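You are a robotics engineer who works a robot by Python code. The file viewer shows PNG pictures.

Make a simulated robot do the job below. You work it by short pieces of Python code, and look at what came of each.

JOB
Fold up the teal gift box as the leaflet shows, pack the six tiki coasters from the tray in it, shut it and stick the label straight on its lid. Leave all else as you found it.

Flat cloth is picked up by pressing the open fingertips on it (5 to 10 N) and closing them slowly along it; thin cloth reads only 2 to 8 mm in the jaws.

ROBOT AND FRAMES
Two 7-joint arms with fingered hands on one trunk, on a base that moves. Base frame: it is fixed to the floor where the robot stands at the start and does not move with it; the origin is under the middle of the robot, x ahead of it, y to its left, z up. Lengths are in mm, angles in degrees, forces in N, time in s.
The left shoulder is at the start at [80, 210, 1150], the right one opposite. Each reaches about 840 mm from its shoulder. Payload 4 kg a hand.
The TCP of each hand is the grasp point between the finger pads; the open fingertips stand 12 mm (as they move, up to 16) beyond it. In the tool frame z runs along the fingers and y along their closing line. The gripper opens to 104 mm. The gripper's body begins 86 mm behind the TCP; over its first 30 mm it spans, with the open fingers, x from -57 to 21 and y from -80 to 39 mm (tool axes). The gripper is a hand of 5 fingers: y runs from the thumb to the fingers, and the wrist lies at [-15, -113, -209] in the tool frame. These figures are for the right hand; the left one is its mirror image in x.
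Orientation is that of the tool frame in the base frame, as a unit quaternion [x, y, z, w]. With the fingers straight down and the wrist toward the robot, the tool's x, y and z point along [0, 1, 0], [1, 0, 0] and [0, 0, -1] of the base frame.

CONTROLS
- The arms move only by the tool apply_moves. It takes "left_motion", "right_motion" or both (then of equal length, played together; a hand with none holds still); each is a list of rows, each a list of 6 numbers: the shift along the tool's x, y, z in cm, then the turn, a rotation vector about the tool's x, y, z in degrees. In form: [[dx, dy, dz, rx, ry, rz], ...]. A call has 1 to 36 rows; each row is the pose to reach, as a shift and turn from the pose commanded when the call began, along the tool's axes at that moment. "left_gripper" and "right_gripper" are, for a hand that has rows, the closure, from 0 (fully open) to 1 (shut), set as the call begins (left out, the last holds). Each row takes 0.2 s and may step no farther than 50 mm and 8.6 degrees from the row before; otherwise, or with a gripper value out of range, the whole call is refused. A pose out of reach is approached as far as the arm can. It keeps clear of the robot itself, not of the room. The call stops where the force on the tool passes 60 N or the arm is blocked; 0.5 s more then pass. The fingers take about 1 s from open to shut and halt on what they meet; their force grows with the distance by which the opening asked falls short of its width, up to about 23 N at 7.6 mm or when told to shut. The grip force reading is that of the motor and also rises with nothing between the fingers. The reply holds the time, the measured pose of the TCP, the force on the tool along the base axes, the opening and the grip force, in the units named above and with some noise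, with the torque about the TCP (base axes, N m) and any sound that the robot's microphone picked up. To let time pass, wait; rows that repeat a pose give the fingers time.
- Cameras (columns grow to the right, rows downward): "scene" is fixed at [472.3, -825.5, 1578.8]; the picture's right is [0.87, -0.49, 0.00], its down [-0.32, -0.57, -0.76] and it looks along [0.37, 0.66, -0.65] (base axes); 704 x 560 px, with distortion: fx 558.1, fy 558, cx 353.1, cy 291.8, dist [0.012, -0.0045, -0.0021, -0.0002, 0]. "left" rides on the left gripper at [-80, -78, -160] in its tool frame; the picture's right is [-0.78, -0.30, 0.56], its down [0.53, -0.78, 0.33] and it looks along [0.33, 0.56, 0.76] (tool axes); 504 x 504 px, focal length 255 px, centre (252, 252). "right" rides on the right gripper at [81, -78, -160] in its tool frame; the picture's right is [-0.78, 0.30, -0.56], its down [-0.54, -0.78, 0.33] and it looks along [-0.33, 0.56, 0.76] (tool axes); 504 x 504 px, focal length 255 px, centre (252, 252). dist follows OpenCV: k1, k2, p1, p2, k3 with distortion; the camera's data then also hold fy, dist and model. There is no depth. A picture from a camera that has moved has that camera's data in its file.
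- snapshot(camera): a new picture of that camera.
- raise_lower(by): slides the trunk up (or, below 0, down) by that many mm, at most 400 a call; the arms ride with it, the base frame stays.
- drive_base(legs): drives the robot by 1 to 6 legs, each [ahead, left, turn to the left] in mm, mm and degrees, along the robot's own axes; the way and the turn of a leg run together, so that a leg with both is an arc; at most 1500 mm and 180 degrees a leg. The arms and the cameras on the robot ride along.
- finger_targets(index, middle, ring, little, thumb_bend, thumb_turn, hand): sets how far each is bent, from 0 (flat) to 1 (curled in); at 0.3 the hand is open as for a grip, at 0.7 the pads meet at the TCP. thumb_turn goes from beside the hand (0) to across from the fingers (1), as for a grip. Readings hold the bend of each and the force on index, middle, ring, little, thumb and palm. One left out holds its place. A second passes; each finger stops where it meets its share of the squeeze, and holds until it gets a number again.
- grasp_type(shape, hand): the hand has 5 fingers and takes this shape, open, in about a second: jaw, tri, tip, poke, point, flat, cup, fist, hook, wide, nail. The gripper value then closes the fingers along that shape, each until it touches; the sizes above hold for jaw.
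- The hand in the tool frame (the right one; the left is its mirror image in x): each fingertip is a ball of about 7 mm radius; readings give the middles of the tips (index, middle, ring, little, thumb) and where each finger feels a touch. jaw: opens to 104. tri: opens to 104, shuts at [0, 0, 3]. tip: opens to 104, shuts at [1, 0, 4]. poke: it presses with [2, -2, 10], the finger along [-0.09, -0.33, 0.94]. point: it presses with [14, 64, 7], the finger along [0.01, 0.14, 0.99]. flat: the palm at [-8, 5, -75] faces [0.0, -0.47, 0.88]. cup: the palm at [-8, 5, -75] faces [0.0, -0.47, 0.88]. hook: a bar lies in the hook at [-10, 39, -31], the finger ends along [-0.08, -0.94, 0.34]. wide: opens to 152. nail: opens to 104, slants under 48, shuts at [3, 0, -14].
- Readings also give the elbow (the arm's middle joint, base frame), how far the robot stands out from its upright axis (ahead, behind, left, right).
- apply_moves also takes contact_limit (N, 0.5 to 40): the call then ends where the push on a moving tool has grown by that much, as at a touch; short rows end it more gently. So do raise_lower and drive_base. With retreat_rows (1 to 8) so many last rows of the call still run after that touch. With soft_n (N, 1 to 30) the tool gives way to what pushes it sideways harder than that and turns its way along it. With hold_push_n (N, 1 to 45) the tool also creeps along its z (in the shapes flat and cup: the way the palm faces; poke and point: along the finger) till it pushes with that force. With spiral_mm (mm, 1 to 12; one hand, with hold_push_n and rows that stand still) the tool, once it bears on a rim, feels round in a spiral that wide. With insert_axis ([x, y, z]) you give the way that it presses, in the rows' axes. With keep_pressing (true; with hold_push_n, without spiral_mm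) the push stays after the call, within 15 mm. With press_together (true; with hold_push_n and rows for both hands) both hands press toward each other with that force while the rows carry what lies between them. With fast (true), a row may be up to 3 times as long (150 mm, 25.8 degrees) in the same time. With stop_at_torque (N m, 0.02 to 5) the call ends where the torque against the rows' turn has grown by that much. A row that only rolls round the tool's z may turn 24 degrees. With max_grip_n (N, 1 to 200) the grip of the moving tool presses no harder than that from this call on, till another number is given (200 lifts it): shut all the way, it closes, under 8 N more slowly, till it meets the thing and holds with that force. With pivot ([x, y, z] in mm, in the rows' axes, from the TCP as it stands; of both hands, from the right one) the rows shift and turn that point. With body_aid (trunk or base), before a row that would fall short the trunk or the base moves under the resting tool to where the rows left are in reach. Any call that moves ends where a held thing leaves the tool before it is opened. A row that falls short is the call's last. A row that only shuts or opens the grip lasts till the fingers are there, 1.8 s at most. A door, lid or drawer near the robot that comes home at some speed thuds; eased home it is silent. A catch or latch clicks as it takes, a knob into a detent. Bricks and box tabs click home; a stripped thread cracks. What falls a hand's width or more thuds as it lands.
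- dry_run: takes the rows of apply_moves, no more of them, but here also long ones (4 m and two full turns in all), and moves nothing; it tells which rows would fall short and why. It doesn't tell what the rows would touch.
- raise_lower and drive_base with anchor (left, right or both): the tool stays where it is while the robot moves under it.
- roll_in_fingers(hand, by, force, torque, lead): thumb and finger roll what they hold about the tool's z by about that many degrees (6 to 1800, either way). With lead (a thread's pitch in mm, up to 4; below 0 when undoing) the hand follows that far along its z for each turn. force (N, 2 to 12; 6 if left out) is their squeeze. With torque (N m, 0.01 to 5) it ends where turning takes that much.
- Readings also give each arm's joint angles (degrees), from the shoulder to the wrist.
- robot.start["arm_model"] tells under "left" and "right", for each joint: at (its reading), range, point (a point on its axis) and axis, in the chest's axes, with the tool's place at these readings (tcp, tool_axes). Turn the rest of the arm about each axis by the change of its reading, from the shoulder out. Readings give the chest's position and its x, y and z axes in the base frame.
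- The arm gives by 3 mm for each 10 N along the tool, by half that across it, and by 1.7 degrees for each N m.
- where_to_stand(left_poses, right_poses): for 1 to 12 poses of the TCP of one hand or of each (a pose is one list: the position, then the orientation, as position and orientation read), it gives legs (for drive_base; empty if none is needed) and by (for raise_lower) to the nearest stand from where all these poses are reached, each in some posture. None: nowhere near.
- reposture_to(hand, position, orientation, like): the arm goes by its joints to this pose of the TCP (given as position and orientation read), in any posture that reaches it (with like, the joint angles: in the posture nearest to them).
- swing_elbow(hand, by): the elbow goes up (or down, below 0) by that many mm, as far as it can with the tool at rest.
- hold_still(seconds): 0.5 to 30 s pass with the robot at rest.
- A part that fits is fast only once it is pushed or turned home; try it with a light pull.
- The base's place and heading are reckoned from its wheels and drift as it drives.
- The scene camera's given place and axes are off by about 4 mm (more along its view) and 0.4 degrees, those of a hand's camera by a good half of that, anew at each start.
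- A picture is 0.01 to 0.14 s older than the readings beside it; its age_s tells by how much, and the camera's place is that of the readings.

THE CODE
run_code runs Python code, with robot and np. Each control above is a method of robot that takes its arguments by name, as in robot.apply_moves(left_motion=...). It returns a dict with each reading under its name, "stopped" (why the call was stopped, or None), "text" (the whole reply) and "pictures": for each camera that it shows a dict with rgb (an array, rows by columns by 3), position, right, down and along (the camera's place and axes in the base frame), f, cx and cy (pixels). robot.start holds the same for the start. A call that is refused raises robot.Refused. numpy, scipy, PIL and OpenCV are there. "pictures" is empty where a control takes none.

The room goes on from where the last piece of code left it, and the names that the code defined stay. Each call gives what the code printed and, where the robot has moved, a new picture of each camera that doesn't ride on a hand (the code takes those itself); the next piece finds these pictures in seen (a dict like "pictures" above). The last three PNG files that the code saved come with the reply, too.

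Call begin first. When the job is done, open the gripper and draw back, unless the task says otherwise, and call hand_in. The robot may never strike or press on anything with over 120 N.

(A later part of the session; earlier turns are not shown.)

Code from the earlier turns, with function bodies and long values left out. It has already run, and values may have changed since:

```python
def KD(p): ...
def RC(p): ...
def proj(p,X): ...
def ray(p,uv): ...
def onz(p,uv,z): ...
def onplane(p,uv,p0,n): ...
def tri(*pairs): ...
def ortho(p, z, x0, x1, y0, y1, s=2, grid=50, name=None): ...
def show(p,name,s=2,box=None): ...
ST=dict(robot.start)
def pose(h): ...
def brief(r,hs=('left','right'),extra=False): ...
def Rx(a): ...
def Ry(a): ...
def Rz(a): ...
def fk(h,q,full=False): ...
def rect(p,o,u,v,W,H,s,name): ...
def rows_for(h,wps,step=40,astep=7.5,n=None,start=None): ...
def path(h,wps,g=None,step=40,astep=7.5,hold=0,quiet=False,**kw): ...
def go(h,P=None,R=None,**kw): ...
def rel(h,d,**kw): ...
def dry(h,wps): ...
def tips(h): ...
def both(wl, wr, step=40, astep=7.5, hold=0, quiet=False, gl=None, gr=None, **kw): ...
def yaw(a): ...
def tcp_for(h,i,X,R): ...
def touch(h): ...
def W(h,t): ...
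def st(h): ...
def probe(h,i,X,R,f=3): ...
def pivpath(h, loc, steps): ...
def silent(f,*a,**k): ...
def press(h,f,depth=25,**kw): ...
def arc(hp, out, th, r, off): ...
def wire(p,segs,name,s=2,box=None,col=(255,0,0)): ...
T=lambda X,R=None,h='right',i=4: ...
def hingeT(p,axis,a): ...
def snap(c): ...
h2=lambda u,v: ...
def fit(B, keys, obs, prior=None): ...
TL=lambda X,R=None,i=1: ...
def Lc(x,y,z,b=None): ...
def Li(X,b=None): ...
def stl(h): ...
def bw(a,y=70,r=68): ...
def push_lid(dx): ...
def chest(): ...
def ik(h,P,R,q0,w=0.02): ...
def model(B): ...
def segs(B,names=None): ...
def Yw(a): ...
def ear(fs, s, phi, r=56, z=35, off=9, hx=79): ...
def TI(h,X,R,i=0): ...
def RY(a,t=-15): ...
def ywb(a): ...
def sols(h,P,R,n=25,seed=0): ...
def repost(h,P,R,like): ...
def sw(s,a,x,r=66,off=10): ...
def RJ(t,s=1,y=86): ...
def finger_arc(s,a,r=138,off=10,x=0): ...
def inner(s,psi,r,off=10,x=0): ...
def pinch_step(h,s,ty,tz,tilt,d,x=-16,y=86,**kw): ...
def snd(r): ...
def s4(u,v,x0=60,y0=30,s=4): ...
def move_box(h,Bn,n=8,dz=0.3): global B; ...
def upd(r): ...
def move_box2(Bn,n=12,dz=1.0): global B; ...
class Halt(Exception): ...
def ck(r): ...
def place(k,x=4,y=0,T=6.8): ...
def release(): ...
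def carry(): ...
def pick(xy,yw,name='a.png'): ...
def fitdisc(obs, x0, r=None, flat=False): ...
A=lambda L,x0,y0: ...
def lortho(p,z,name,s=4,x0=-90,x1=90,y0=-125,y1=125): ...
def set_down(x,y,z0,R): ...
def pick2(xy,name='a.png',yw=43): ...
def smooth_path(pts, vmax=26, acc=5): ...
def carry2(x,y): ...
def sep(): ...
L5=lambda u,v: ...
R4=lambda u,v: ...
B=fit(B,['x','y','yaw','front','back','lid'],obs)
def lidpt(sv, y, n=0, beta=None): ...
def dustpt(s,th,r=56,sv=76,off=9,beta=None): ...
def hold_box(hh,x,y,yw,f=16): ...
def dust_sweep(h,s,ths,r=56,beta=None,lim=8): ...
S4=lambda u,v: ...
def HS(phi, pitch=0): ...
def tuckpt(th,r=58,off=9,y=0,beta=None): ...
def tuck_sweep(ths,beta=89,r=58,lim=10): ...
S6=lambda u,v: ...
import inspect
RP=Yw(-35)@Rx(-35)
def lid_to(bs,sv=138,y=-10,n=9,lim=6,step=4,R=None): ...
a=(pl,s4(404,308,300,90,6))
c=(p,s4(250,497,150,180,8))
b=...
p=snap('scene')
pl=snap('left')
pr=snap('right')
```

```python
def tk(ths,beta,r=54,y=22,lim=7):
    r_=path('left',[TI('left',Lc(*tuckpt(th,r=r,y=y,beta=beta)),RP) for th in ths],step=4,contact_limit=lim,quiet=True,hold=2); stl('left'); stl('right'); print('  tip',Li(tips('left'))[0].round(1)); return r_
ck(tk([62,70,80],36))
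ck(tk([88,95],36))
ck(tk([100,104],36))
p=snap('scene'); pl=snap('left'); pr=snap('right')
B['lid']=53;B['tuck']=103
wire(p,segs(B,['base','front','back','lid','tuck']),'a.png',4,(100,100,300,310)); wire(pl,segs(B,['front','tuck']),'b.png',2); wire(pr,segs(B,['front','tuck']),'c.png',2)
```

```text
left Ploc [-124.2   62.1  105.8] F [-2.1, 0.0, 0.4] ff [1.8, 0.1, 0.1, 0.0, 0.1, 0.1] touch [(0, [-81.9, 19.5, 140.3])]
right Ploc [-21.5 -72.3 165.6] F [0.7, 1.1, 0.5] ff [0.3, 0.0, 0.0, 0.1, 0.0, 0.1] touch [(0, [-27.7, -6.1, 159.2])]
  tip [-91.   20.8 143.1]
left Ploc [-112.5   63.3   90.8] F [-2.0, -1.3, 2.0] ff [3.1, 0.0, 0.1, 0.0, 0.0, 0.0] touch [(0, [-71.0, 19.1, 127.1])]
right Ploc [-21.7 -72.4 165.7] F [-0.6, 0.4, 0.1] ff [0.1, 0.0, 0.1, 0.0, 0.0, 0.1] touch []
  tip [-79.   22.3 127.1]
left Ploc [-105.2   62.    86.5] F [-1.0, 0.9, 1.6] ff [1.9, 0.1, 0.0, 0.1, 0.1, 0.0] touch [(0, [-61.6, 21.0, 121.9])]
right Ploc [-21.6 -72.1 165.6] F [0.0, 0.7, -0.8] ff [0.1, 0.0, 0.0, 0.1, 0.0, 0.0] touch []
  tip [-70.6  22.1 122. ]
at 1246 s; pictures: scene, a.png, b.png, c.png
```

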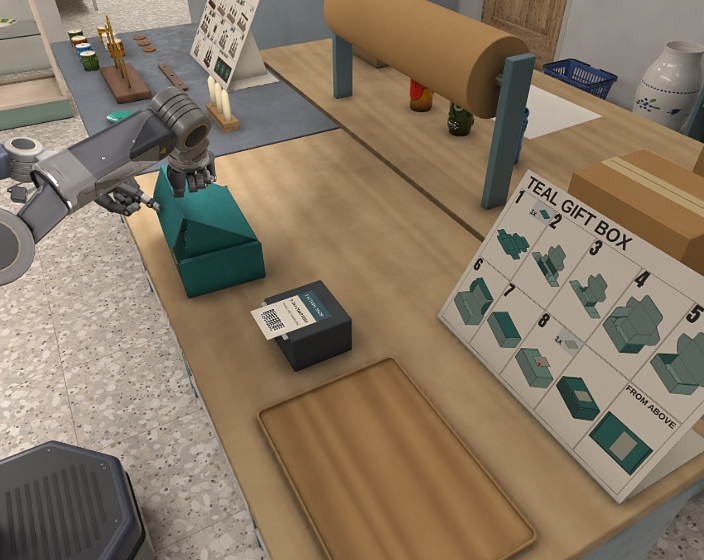

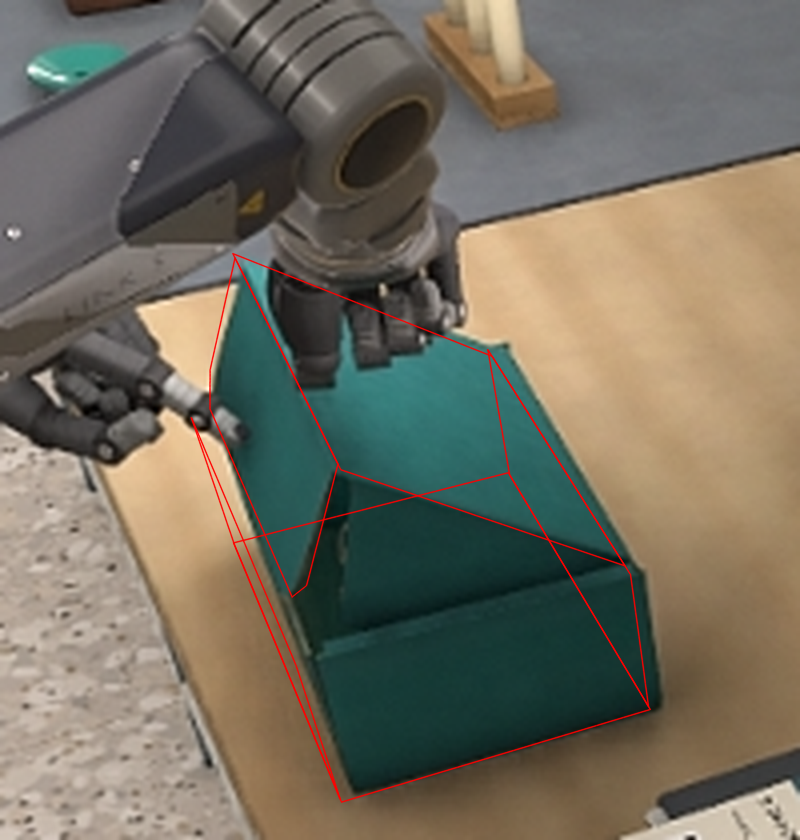

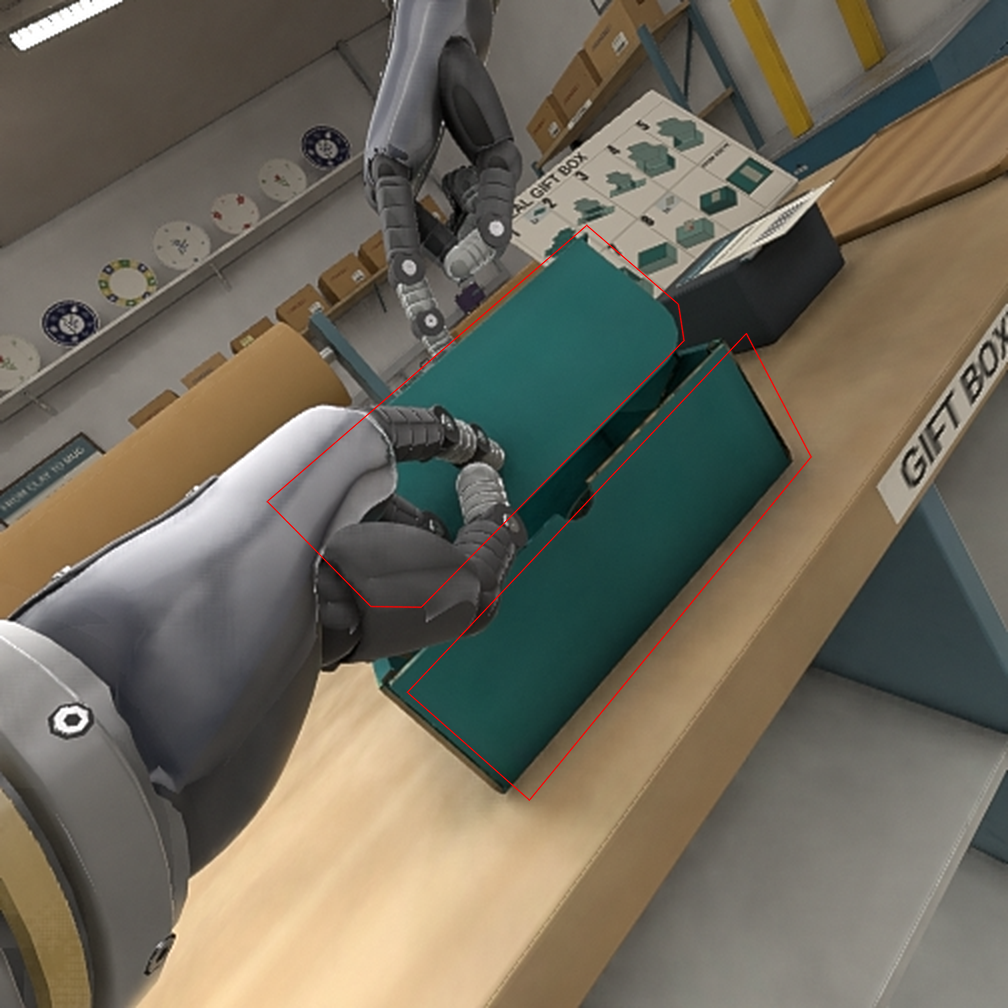

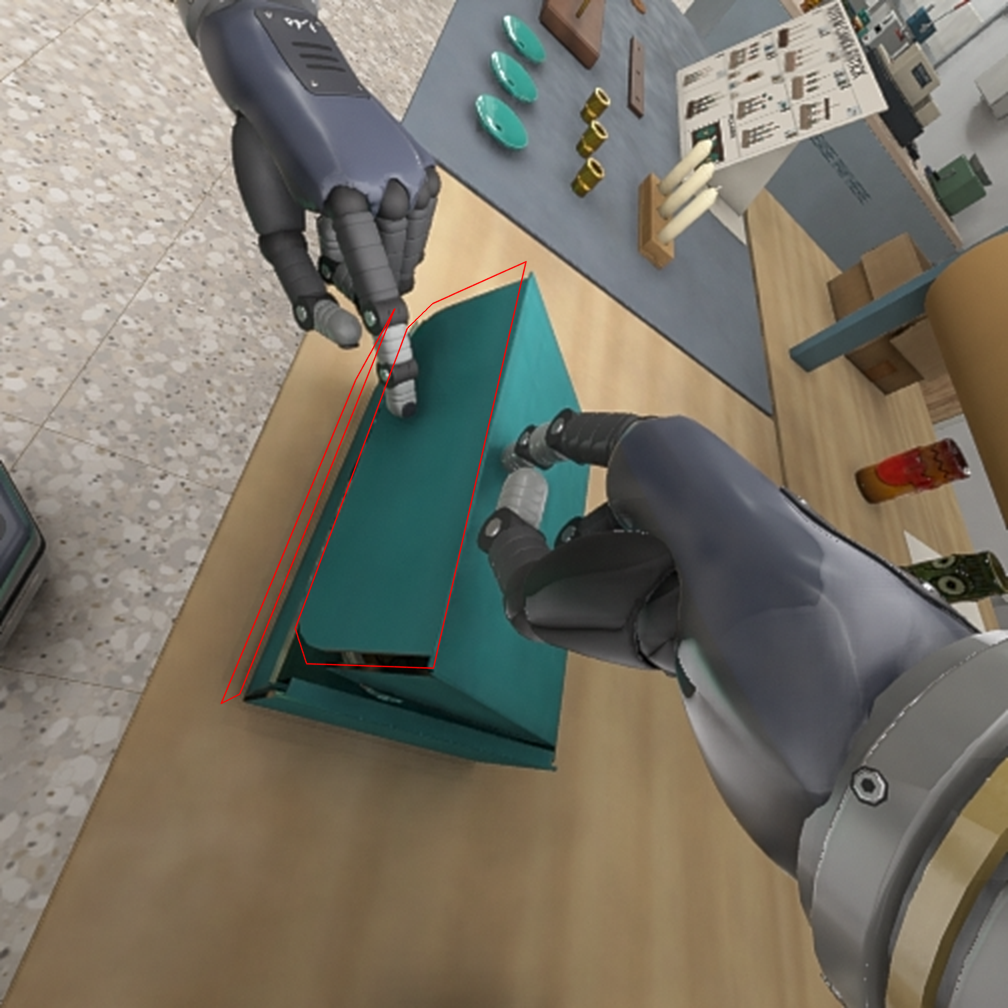

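```python
show(pl,'a.png',4,(180,100,420,410)); show(pr,'b.png',4,(110,120,310,400)); show(p,'c.png',7,(145,155,275,305))
```

```text
at 1246 s; pictures: a.png, b.png, c.png
```

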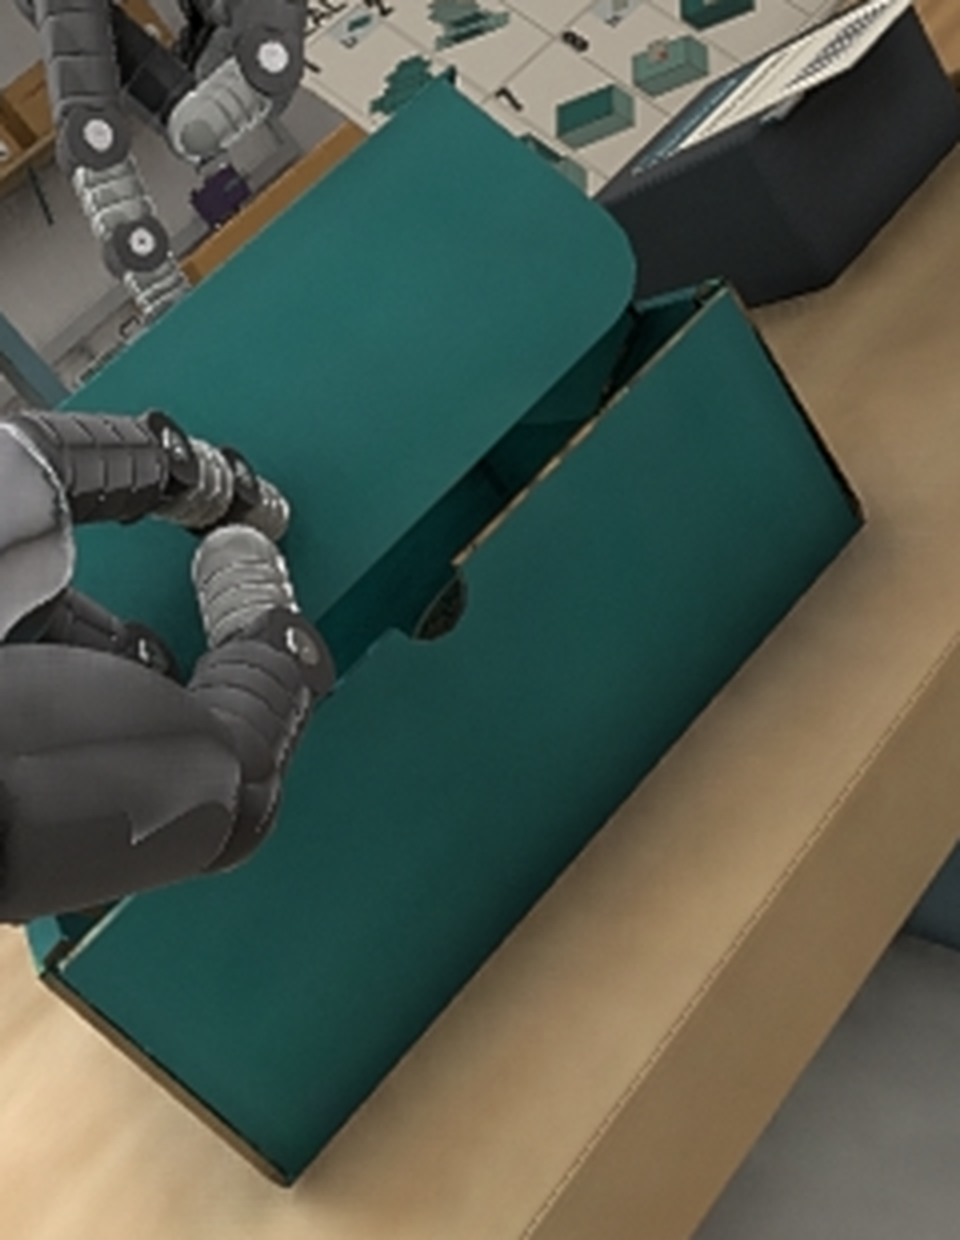

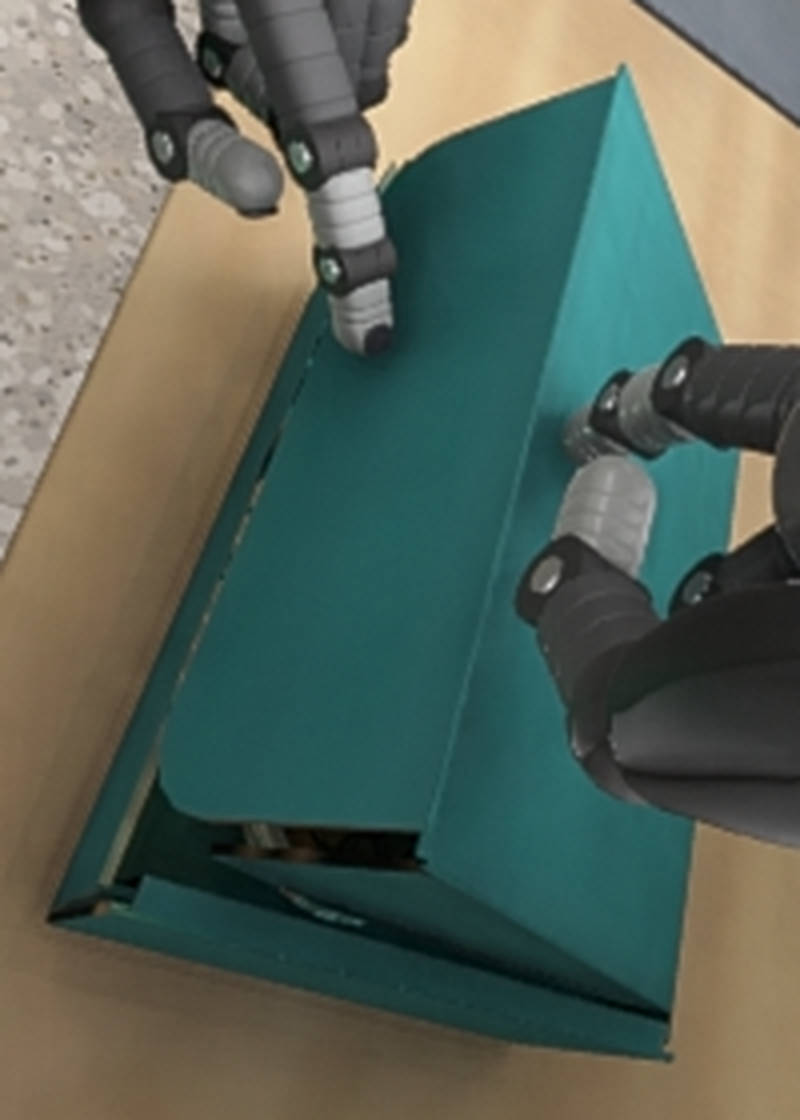

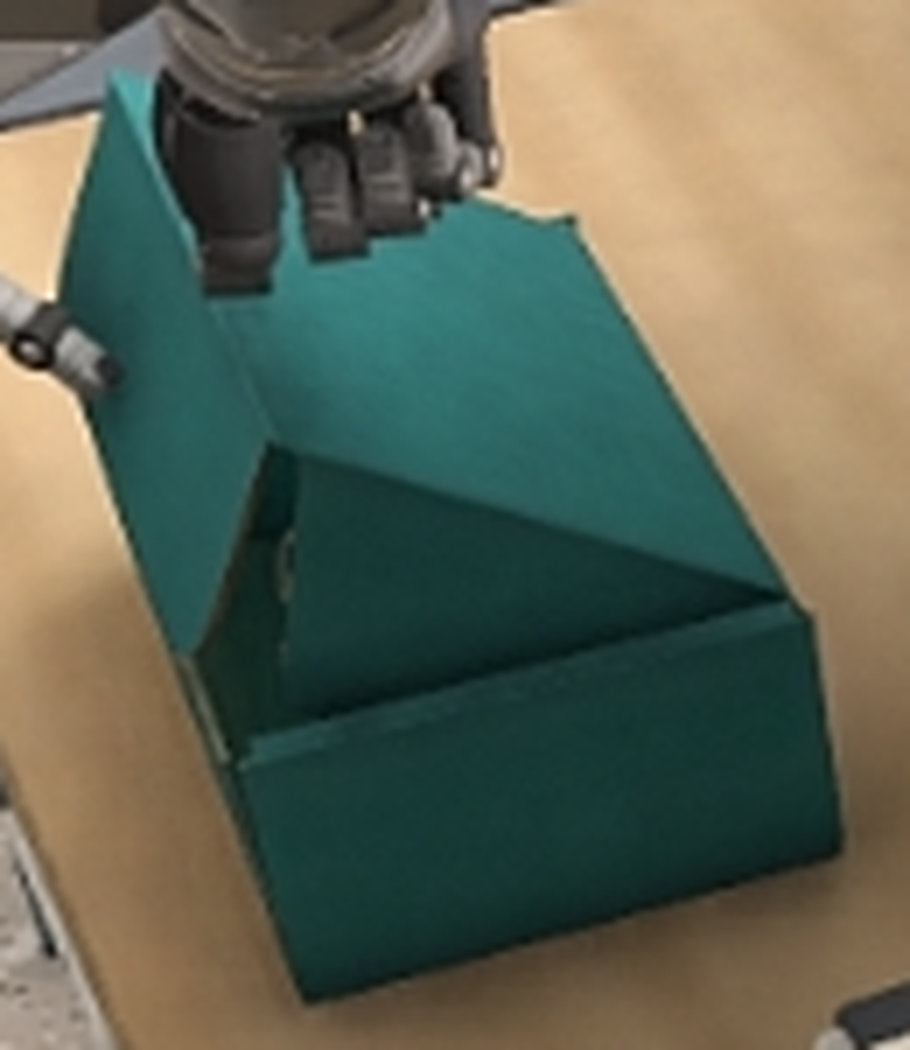

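```python
A=lambda u,v:s4(u,v,180,100,4); Bq=lambda u,v:s4(u,v,110,120,4); C=lambda u,v:s4(u,v,145,155,7)
obs=[(p,'base',0,C(305,1003)),(p,'base',3,C(843,852)),(p,'back',3,C(810,610)),(p,'back',2,C(575,217)),
     (pl,'base',0,A(866,520)),(pl,'base',1,A(290,1187)),(pr,'base',0,Bq(48,918)),
     (p,'lid',2,C(112,70)),(p,'lid',3,C(280,445)),(pr,'lid',2,Bq(624,65)),(pr,'lid',3,Bq(420,862)),(pl,'lid',3,A(452,68))]
B2=fit(B,['x','y','yaw','lid'],obs)
B.update(B2)
for nm,prs in dict(lidR=((p,C(280,445)),(pr,Bq(420,862)),(pl,A(452,68))),lidL=((p,C(112,70)),(pr,Bq(624,65))),frontR=((pl,A(728,285)),(pr,Bq(98,885)),(p,C(228,760))),notchR=((pl,A(456,563)),(pr,Bq(262,482)))).items():
    X,res=tri(*prs); print(nm,Li(X).round(1),res)
# tuck tip line: intersect planes from two cameras
def plane(pc,u0,u1):
    n=np.cross(ray(pc,u0),ray(pc,u1)); n/=np.linalg.norm(n); return n,n@np.array(pc['position'])
def line_at(pls,ylocs):
    out=[]
    for yl in ylocs:
        ey=Lc(0,1,0)-Lc(0,0,0)
        Am=np.array([q[0] for q in pls]+[ey]);bm=np.array([q[1] for q in pls]+[ey@Lc(0,yl,0)])
        out.append(Li(np.linalg.lstsq(Am,bm,rcond=None)[0]).round(1))
    return np.array(out)
print('tuck tip',line_at([plane(pl,A(620,322),A(320,615)),plane(pr,Bq(168,720),Bq(320,350))],(-70,0,40)))
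print('wall top',line_at([plane(pl,A(715,295),A(65,965)),plane(pr,Bq(100,880),Bq(300,380))],(-70,0,40)))
print('crease',line_at([plane(pl,A(430,88),A(70,400)),plane(pr,Bq(422,820),Bq(615,85))],(-70,0,40)))
stl('left');stl('right')
```

```text
{'x': 674.7, 'y': 145.2, 'yaw': -3.9, 'lid': 56.3} res [ 0.  -0.9  0.4 -1.   0.4 -0.1  0.7 -0.5  1.   0.4 -0.   1.4 -2.6  0.5  1.9 -0.5  2.   0.3  0.8 -1.8  0.9  0.6  2.5  2.8]
lidR [ -48.9 -108.7  167.9] [1.6 0.7 1.9]
lidL [-51.8  89.9 174.9] [0.3 0.3]
frontR [ -81.  -116.8   83.5] [0.7 0.7 1.2]
notchR [-79.8 -12.2  83. ] [1.3 1.3]
tuck tip [[-82.5 -70.   98.8]
 [-82.3  -0.   99.4]
 [-82.2  40.   99.8]]
wall top [[-81.1 -70.   84.8]
 [-81.5  -0.   84.7]
 [-81.8  40.   84.6]]
crease [[-50.6 -70.  168.9]
 [-50.3   0.  169. ]
 [-50.2  40.  169.1]]
left Ploc [-117.6   55.2   86.5] F [-1.0, 0.9, 1.6] ff [1.9, 0.1, 0.0, 0.1, 0.1, 0.0] touch [(0, [-73.0, 15.4, 121.9])]
right Ploc [-30.6 -76.7 165.6] F [0.0, 0.7, -0.8] ff [0.1, 0.0, 0.0, 0.1, 0.0, 0.0] touch []
at 1246 s; pictures: none, as the robot has not moved
```

```python
def tp2(th,beta,r,y=15,off=10.5):
    b=np.radians(beta); c=np.array([78-153.6*np.cos(b),82+153.6*np.sin(b)]); a=np.radians(180-beta+th)
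    d=np.array([np.cos(a),np.sin(a)]); nn=np.array([d[1],-d[0]])
    q=c+r*d+off*nn; return np.array([q[0],y,q[1]])
print(tp2(99.3,34,55.3),Li(tips('left'))[0], Li(tips('right'))[0],lidpt(138,-13,9,34))
RP=pose('left')[1]; RL=pose('right')[1]
ck(path('right',[TI('right',Lc(*lidpt(136,-10,16,34)),RL),TI('right',Lc(*lidpt(95,0,16,34)),RL)],step=10,quiet=True)); stl('right')
r=silent(path,'right',[TI('right',Lc(*lidpt(95,0,7,34)),RL)],step=1.5,contact_limit=2,quiet=True,hold=2); stl('right'); stl('left'); print(r['stopped'],Li(tips('right'))[0])
```

```text
[-81.98755619  15.         122.03913203] [-82.   16.2 122. ] [-34.9 -12.6 165.4] [-31.37444888 -13.         166.62995883]
right Ploc [ 11.4 -64.8 148.6] F [0.2, 0.2, -0.3] ff [0.1, 0.0, 0.1, 0.1, 0.0, 0.1] touch []
right Ploc [  9.4 -63.  141.9] F [0.2, 0.0, -0.3] ff [0.1, 0.0, 0.0, 0.1, 0.0, 0.0] touch []
left Ploc [-117.5   55.1   86.4] F [-1.0, 0.1, 0.3] ff [2.0, 0.0, 0.0, 0.0, 0.0, 0.0] touch [(0, [-73.7, 13.6, 121.9])]
None [  5.    1.  141.7]
at 1250 s; pictures: scene
```

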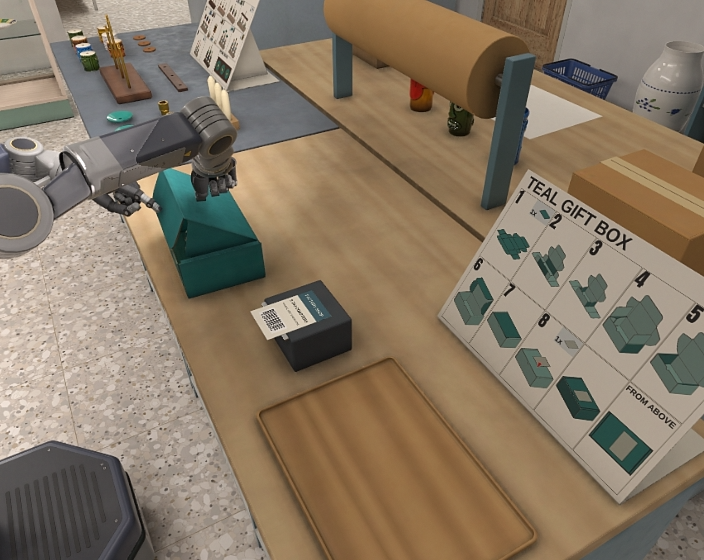

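```python
for n in (5.5,4,2.5):
    r=silent(path,'right',[TI('right',Lc(*lidpt(95,0,n,34)),RL)],step=1.5,quiet=True,hold=2); stl('right'); stl('left'); print(n,Li(tips('right'))[0])
    if ST['right_finger forces'][0]>0.8: break
NR=n
```

```text
right Ploc [  5.5 -64.9 141.2] F [0.2, 0.5, 0.1] ff [0.4, 0.0, 0.0, 0.0, 0.0, 0.0] touch [(0, [-2.2, 2.9, 136.6])]
left Ploc [-117.1   55.6   87.4] F [-1.9, -0.7, 1.8] ff [2.0, 0.0, 0.1, 0.0, 0.1, 0.0] touch [(0, [-72.6, 14.9, 122.1])]
5.5 [  1.2  -0.8 141.2]
right Ploc [  7.2 -64.  136.1] F [0.3, -0.4, 2.5] ff [2.1, 0.1, 0.1, 0.0, 0.0, 0.0] touch [(0, [-0.0, 5.0, 131.4])]
left Ploc [-117.2   56.1   87.2] F [-2.1, 1.2, -0.7] ff [1.9, 0.1, 0.0, 0.0, 0.0, 0.1] touch [(0, [-73.1, 15.3, 122.5])]
4 [  2.7  -0.9 136.2]
at 1253 s; pictures: scene
```

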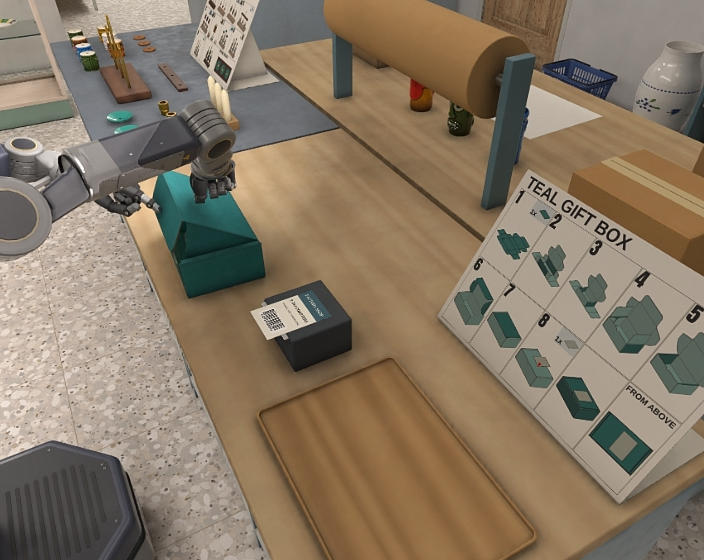

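```python
print(tp2(108,32.5,51))
r=ck(path('left',[TI('left',Lc(*tp2(108,32.5,51)),RP)],step=2,contact_limit=6,quiet=True,hold=2)); stl('left'); stl('right'); print(Li(tips('left'))[0])
p=snap('scene'); pl=snap('left'); pr=snap('right')
B['lid']=57.5;B['tuck']=108
wire(pl,segs(B,['front']),'a.png',4,(180,100,420,410)); wire(pr,segs(B,['front']),'b.png',4,(80,120,310,400)); show(p,'c.png',7,(145,155,275,305))
```

```text
[-74.47985651  15.         117.78268023]
left Ploc [-111.7   56.5   83.6] F [-3.5, 0.3, 0.7] ff [3.4, 0.1, 0.0, 0.0, 0.0, 0.0] touch [(0, [-67.2, 15.9, 119.2])]
right Ploc [  7.3 -63.8 135.8] F [0.6, -1.1, 1.4] ff [1.3, 0.0, 0.0, 0.1, 0.1, 0.1] touch [(0, [-0.3, 5.5, 130.9])]
[-76.4  16.3 119.7]
at 1255 s; pictures: scene, a.png, b.png, c.png
```

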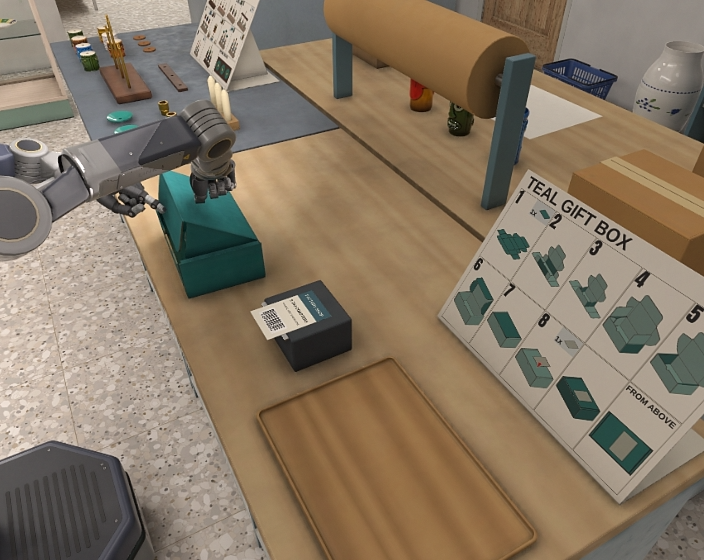

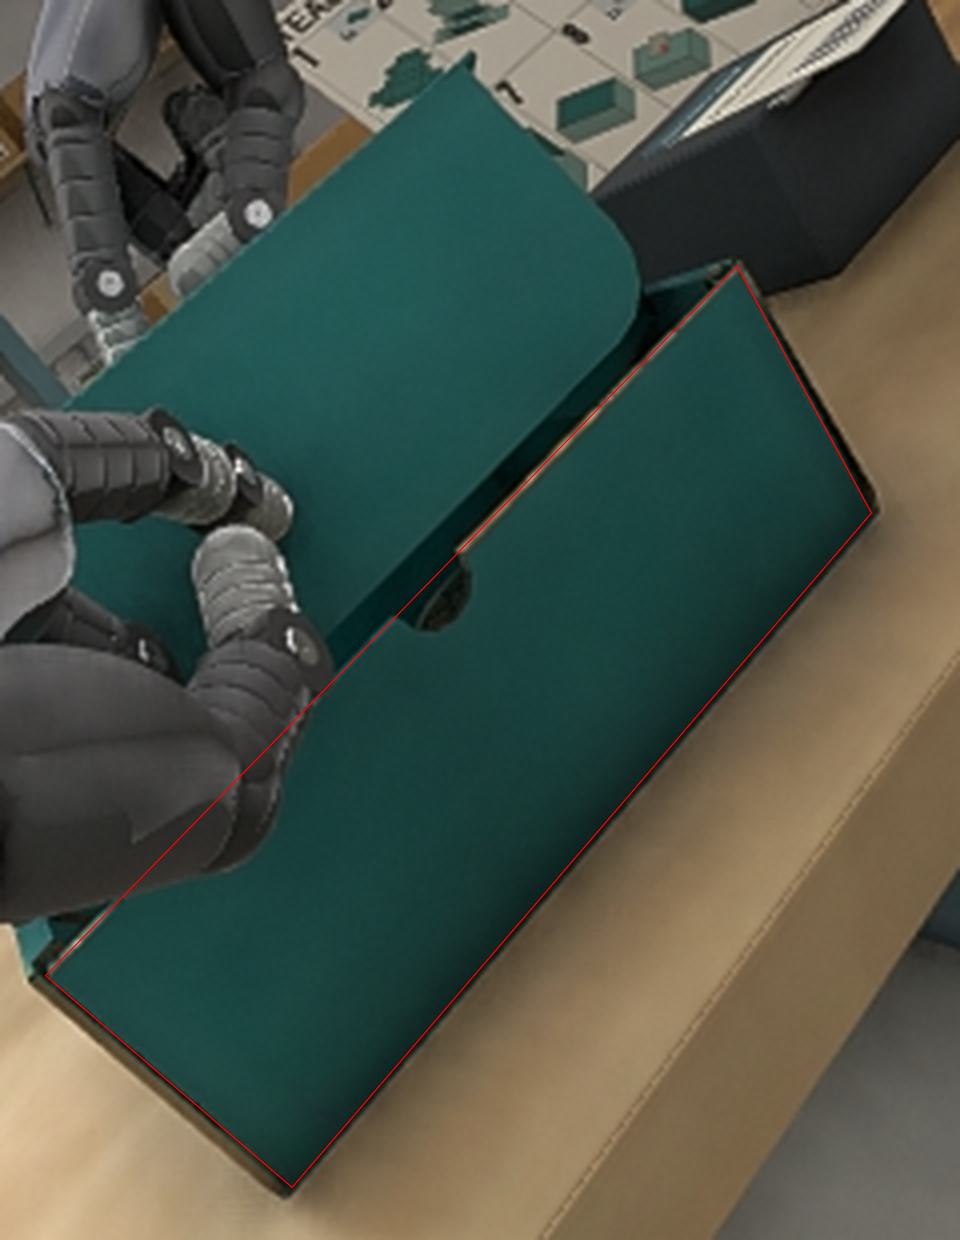

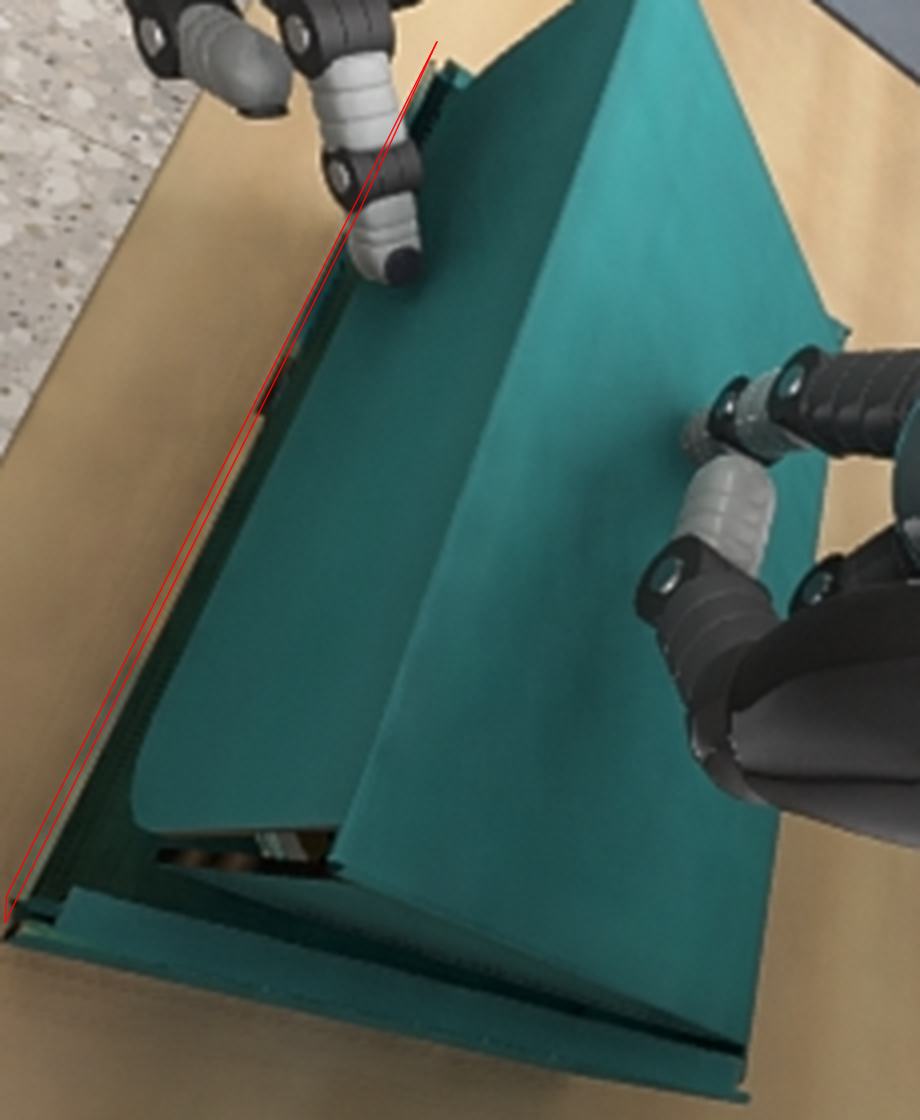

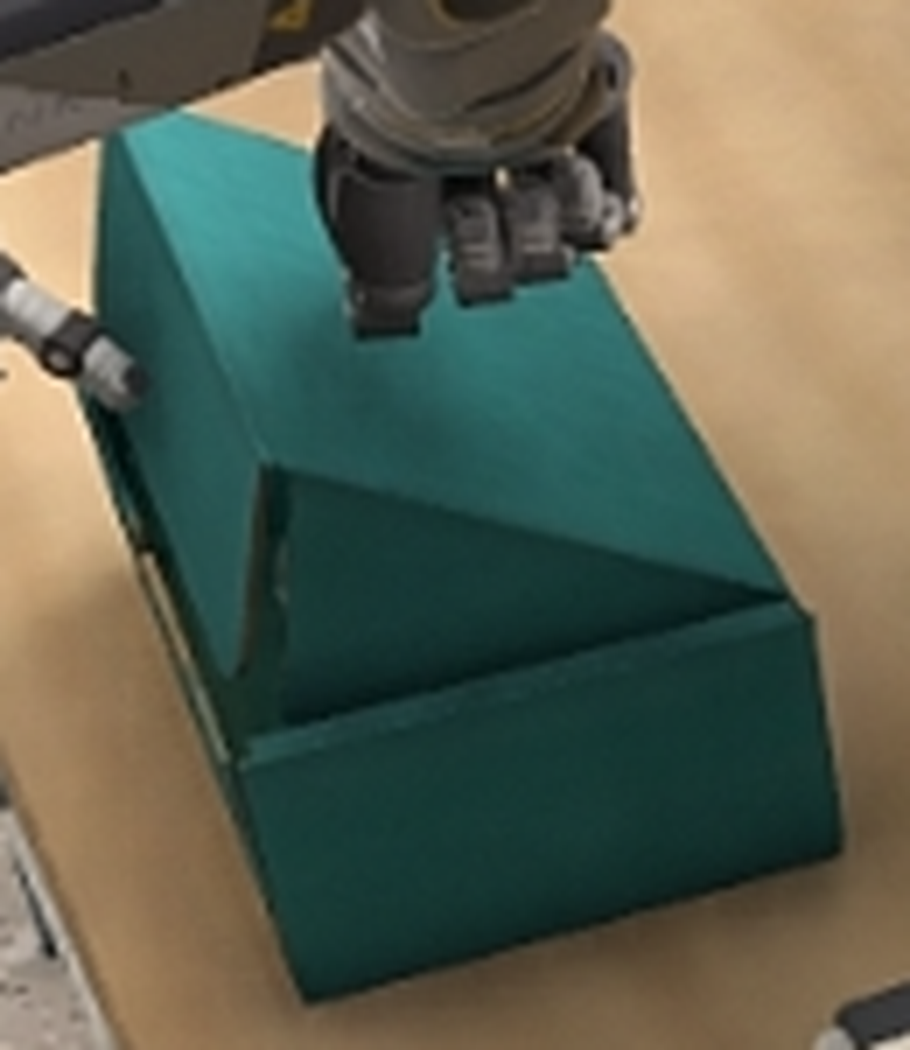

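```python
wl=[];wr=[]
for db,rr in((2,50),(4,49),(6,47.5),(8.5,46)):
    wl.append(TI('left',Lc(*tp2(108,32.5-db,rr)),RP)); wr.append(TI('right',Lc(*lidpt(95,0,4,34-db)),RL))
r=both(wl,wr,step=3,contact_limit=6,quiet=True,hold=2); stl('left'); stl('right'); print(Li(tips('left'))[0])
p=snap('scene'); pl=snap('left'); pr=snap('right')
wire(pl,segs(B,['front']),'a.png',4,(180,60,440,410)); show(pr,'b.png',4,(80,120,310,400)); show(p,'c.png',7,(145,155,275,305))
```

```text
left Ploc [-110.6   53.3   62.5] F [-3.5, 1.7, 0.8] ff [3.0, 0.0, 0.1, 0.1, 0.1, 0.1] touch [(0, [-66.7, 12.8, 98.5])]
right Ploc [ -2.5 -65.1 129.2] F [1.4, -0.3, 0.8] ff [1.0, 0.0, 0.0, 0.1, 0.1, 0.0] touch [(0, [-9.7, 1.5, 124.4])]
[-76.1  15.1  98.7]
at 1257 s; pictures: scene, a.png, b.png, c.png
```

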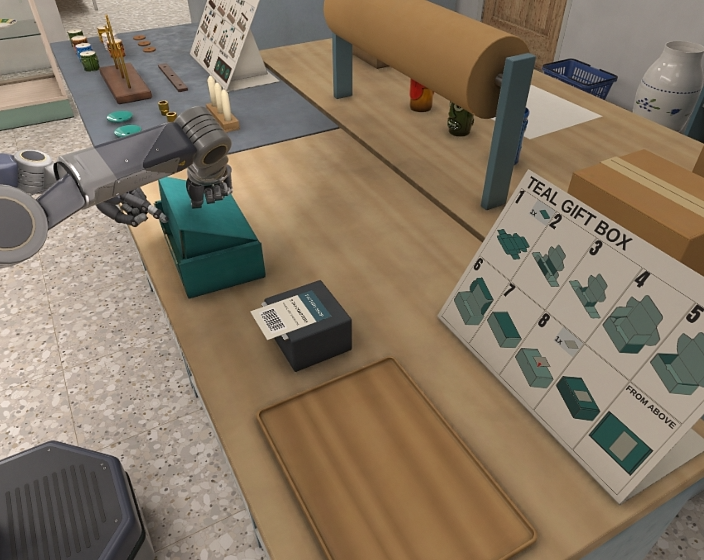

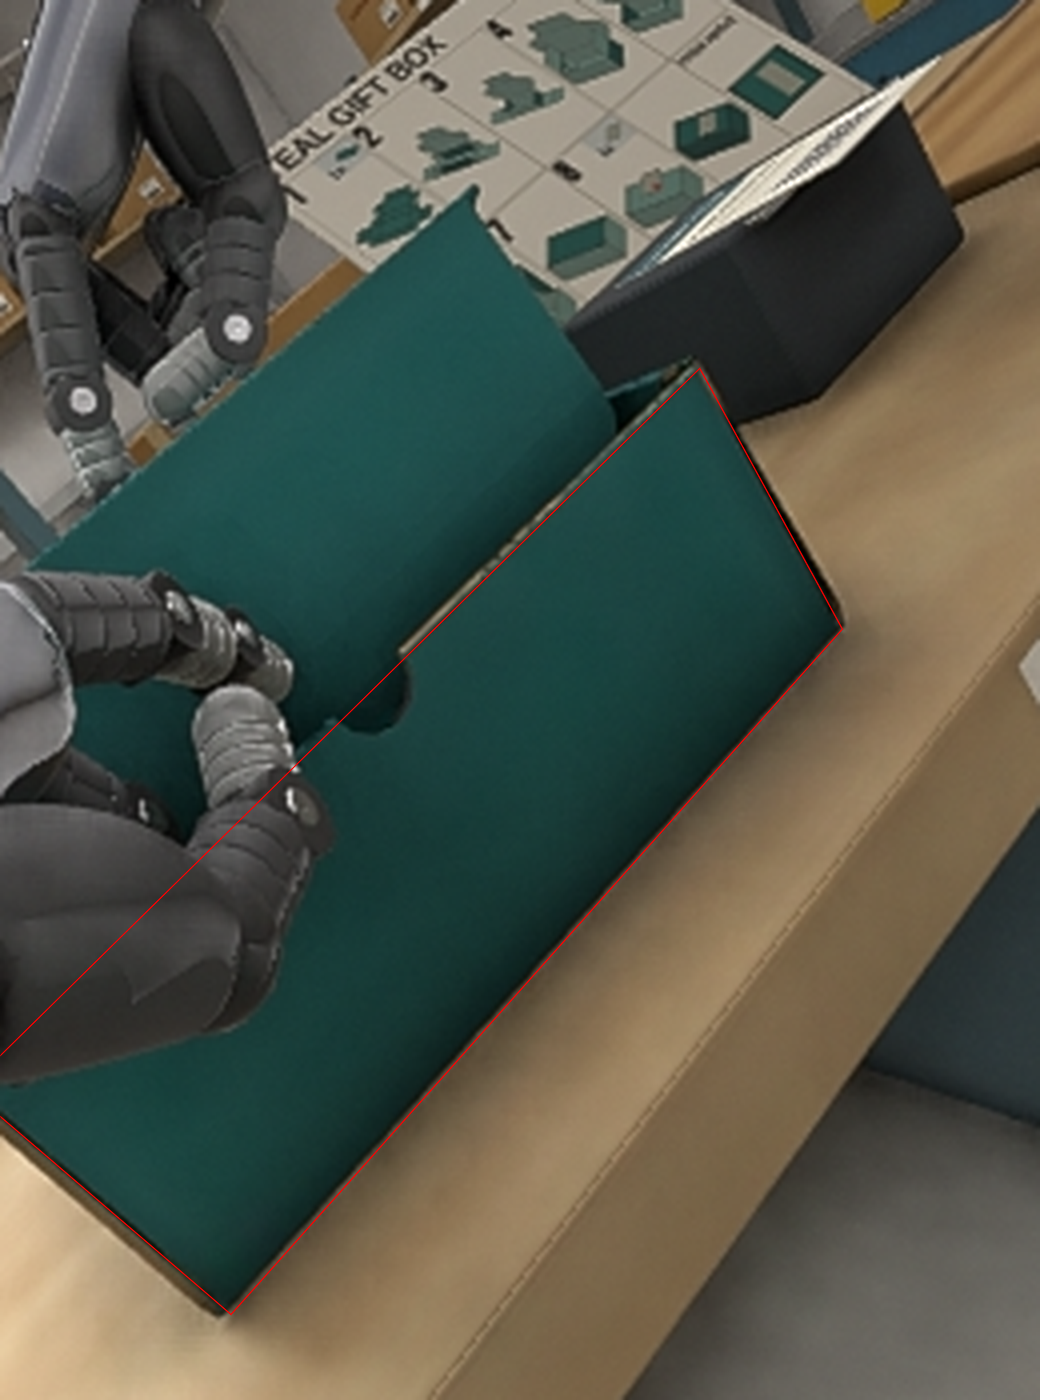

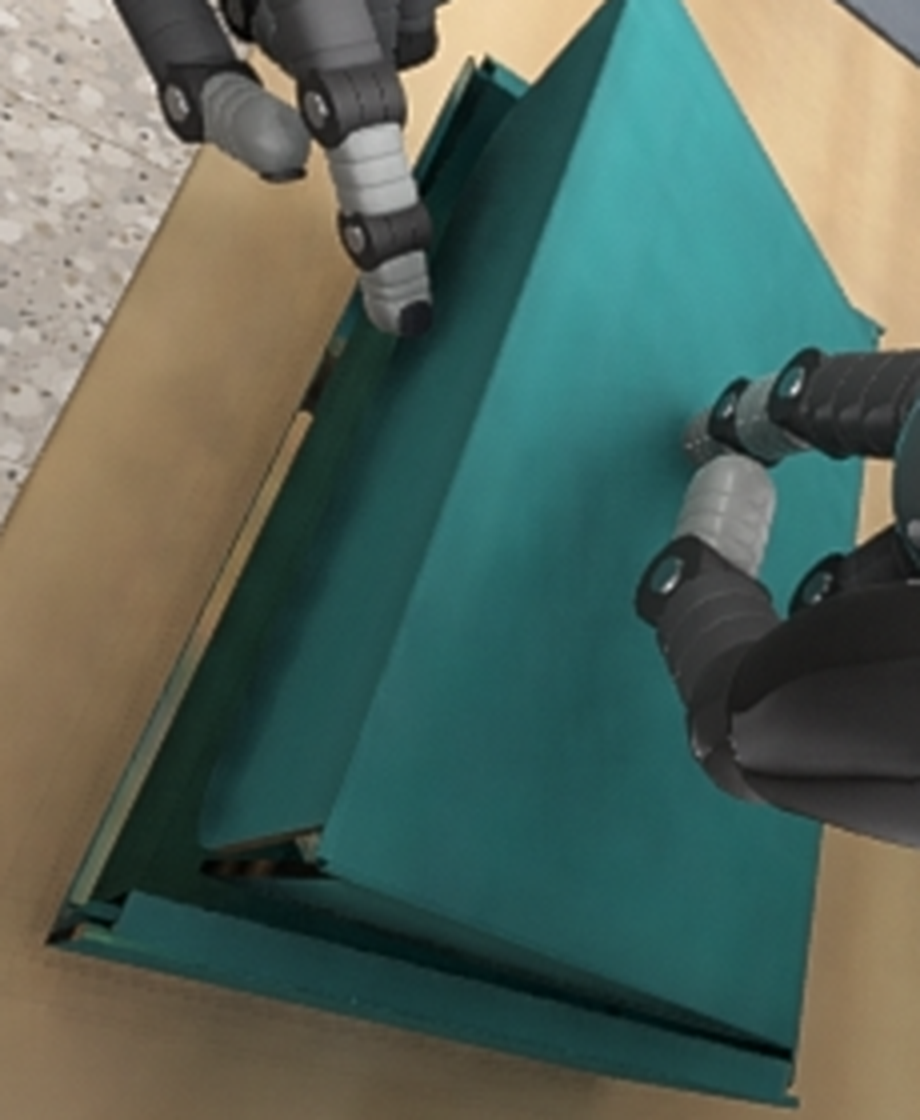

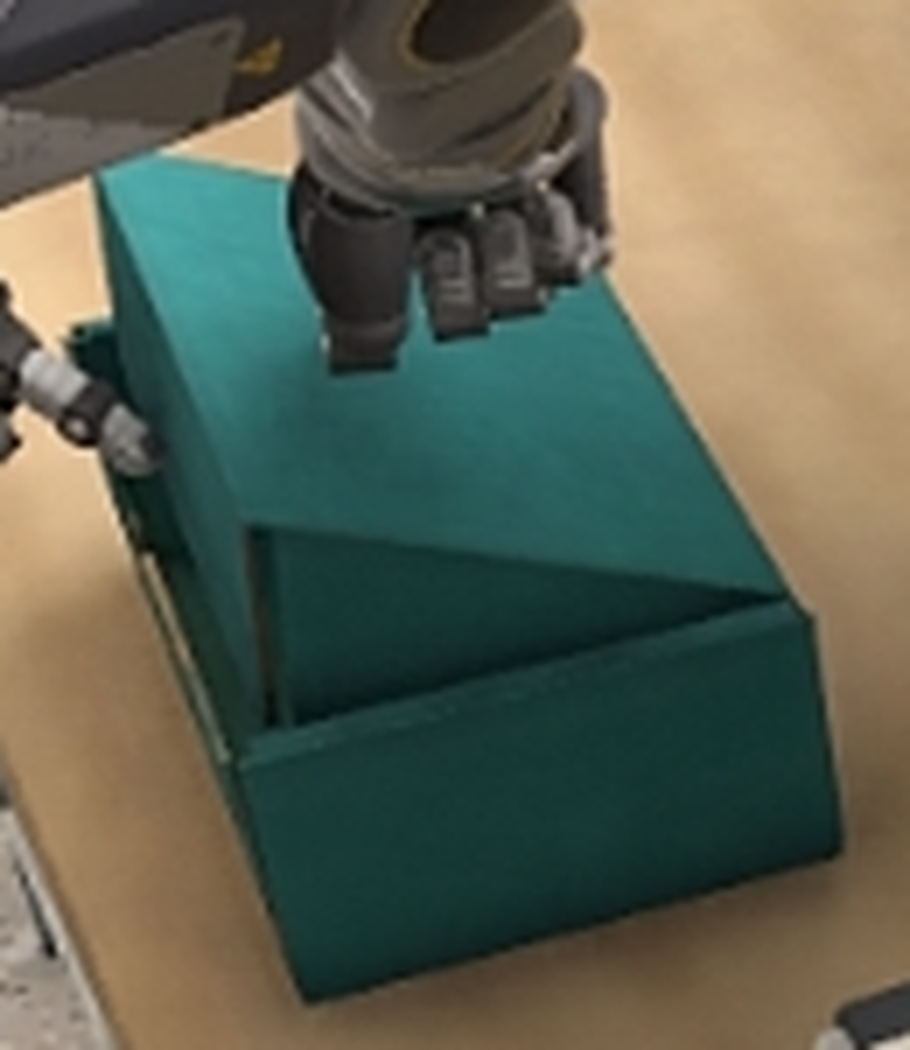

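```python
ck(lid_to([23.5],sv=95,y=0,n=4,lim=6,step=2))
ck(path('left',[TI('left',Lc(-90,15,102),RP)],step=3,quiet=True)); stl('left'); stl('right')
ck(path('left',[TI('left',Lc(-125,25,125),RP)],step=10,quiet=True)); stl('left'); stl('right')
for b in (18,13,9,5):
    r=lid_to([b],sv=95,y=0,n=5,lim=8,step=2)
    if r['stopped']: break
p=snap('scene'); pl=snap('left'); pr=snap('right')
show(pl,'a.png',2); show(pr,'b.png',4,(80,120,310,400)); show(p,'c.png',7,(145,155,275,305))
```

```text
right Ploc [ -3.  -63.  122.3] F [0.0, -0.7, 4.7] ff [3.9, 0.0, 0.0, 0.0, 0.0, 0.1] touch [(0, [-11.2, 5.8, 117.4])]
  tip [ -7.6   2.4 122.5]
left Ploc [-122.5   53.7   64. ] F [0.5, 0.5, -0.4] ff [0.0, 0.1, 0.0, 0.0, 0.0, 0.0] touch []
right Ploc [ -3.  -63.2 122.7] F [0.2, -0.2, 2.6] ff [2.7, 0.0, 0.1, 0.1, 0.1, 0.0] touch [(0, [-12.5, 5.8, 116.9])]
left Ploc [-160.3   66.5   90.8] F [1.3, 0.6, 0.2] ff [0.0, 0.0, 0.1, 0.0, 0.0, 0.0] touch []
right Ploc [ -3.9 -64.9 122.1] F [0.3, 0.1, 2.1] ff [2.7, 0.0, 0.0, 0.0, 0.0, 0.1] touch [(0, [-12.4, 3.3, 115.5])]
right Ploc [ -5.5 -61.1 116.4] F [-0.3, -0.2, 0.9] ff [0.6, 0.0, 0.1, 0.0, 0.0, 0.0] touch [(0, [-12.8, 5.0, 110.0])]
  tip [ -9.9   3.1 116.1]
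right Ploc [ -9.9 -64.2 110.2] F [0.8, 0.3, 2.0] ff [2.3, 0.0, 0.0, 0.0, 0.0, 0.1] touch [(0, [-16.9, 2.6, 105.2])]
  tip [-14.7  -1.1 110.9]
right Ploc [ -9.6 -64.7 100.2] F [0.3, -0.7, -0.3] ff [0.6, 0.0, 0.0, 0.0, 0.0, 0.0] touch [(0, [-15.1, -0.9, 94.3])]
  tip [-14.1  -0.9  99.5]
right Ploc [-10.8 -64.1  95.8] F [0.2, -1.0, 1.3] ff [1.2, 0.0, 0.1, 0.0, 0.0, 0.1] touch [(0, [-14.8, 0.4, 90.1])]
  tip [-15.7  -0.3  95.8]
at 1269 s; pictures: scene, a.png, b.png, c.png
```

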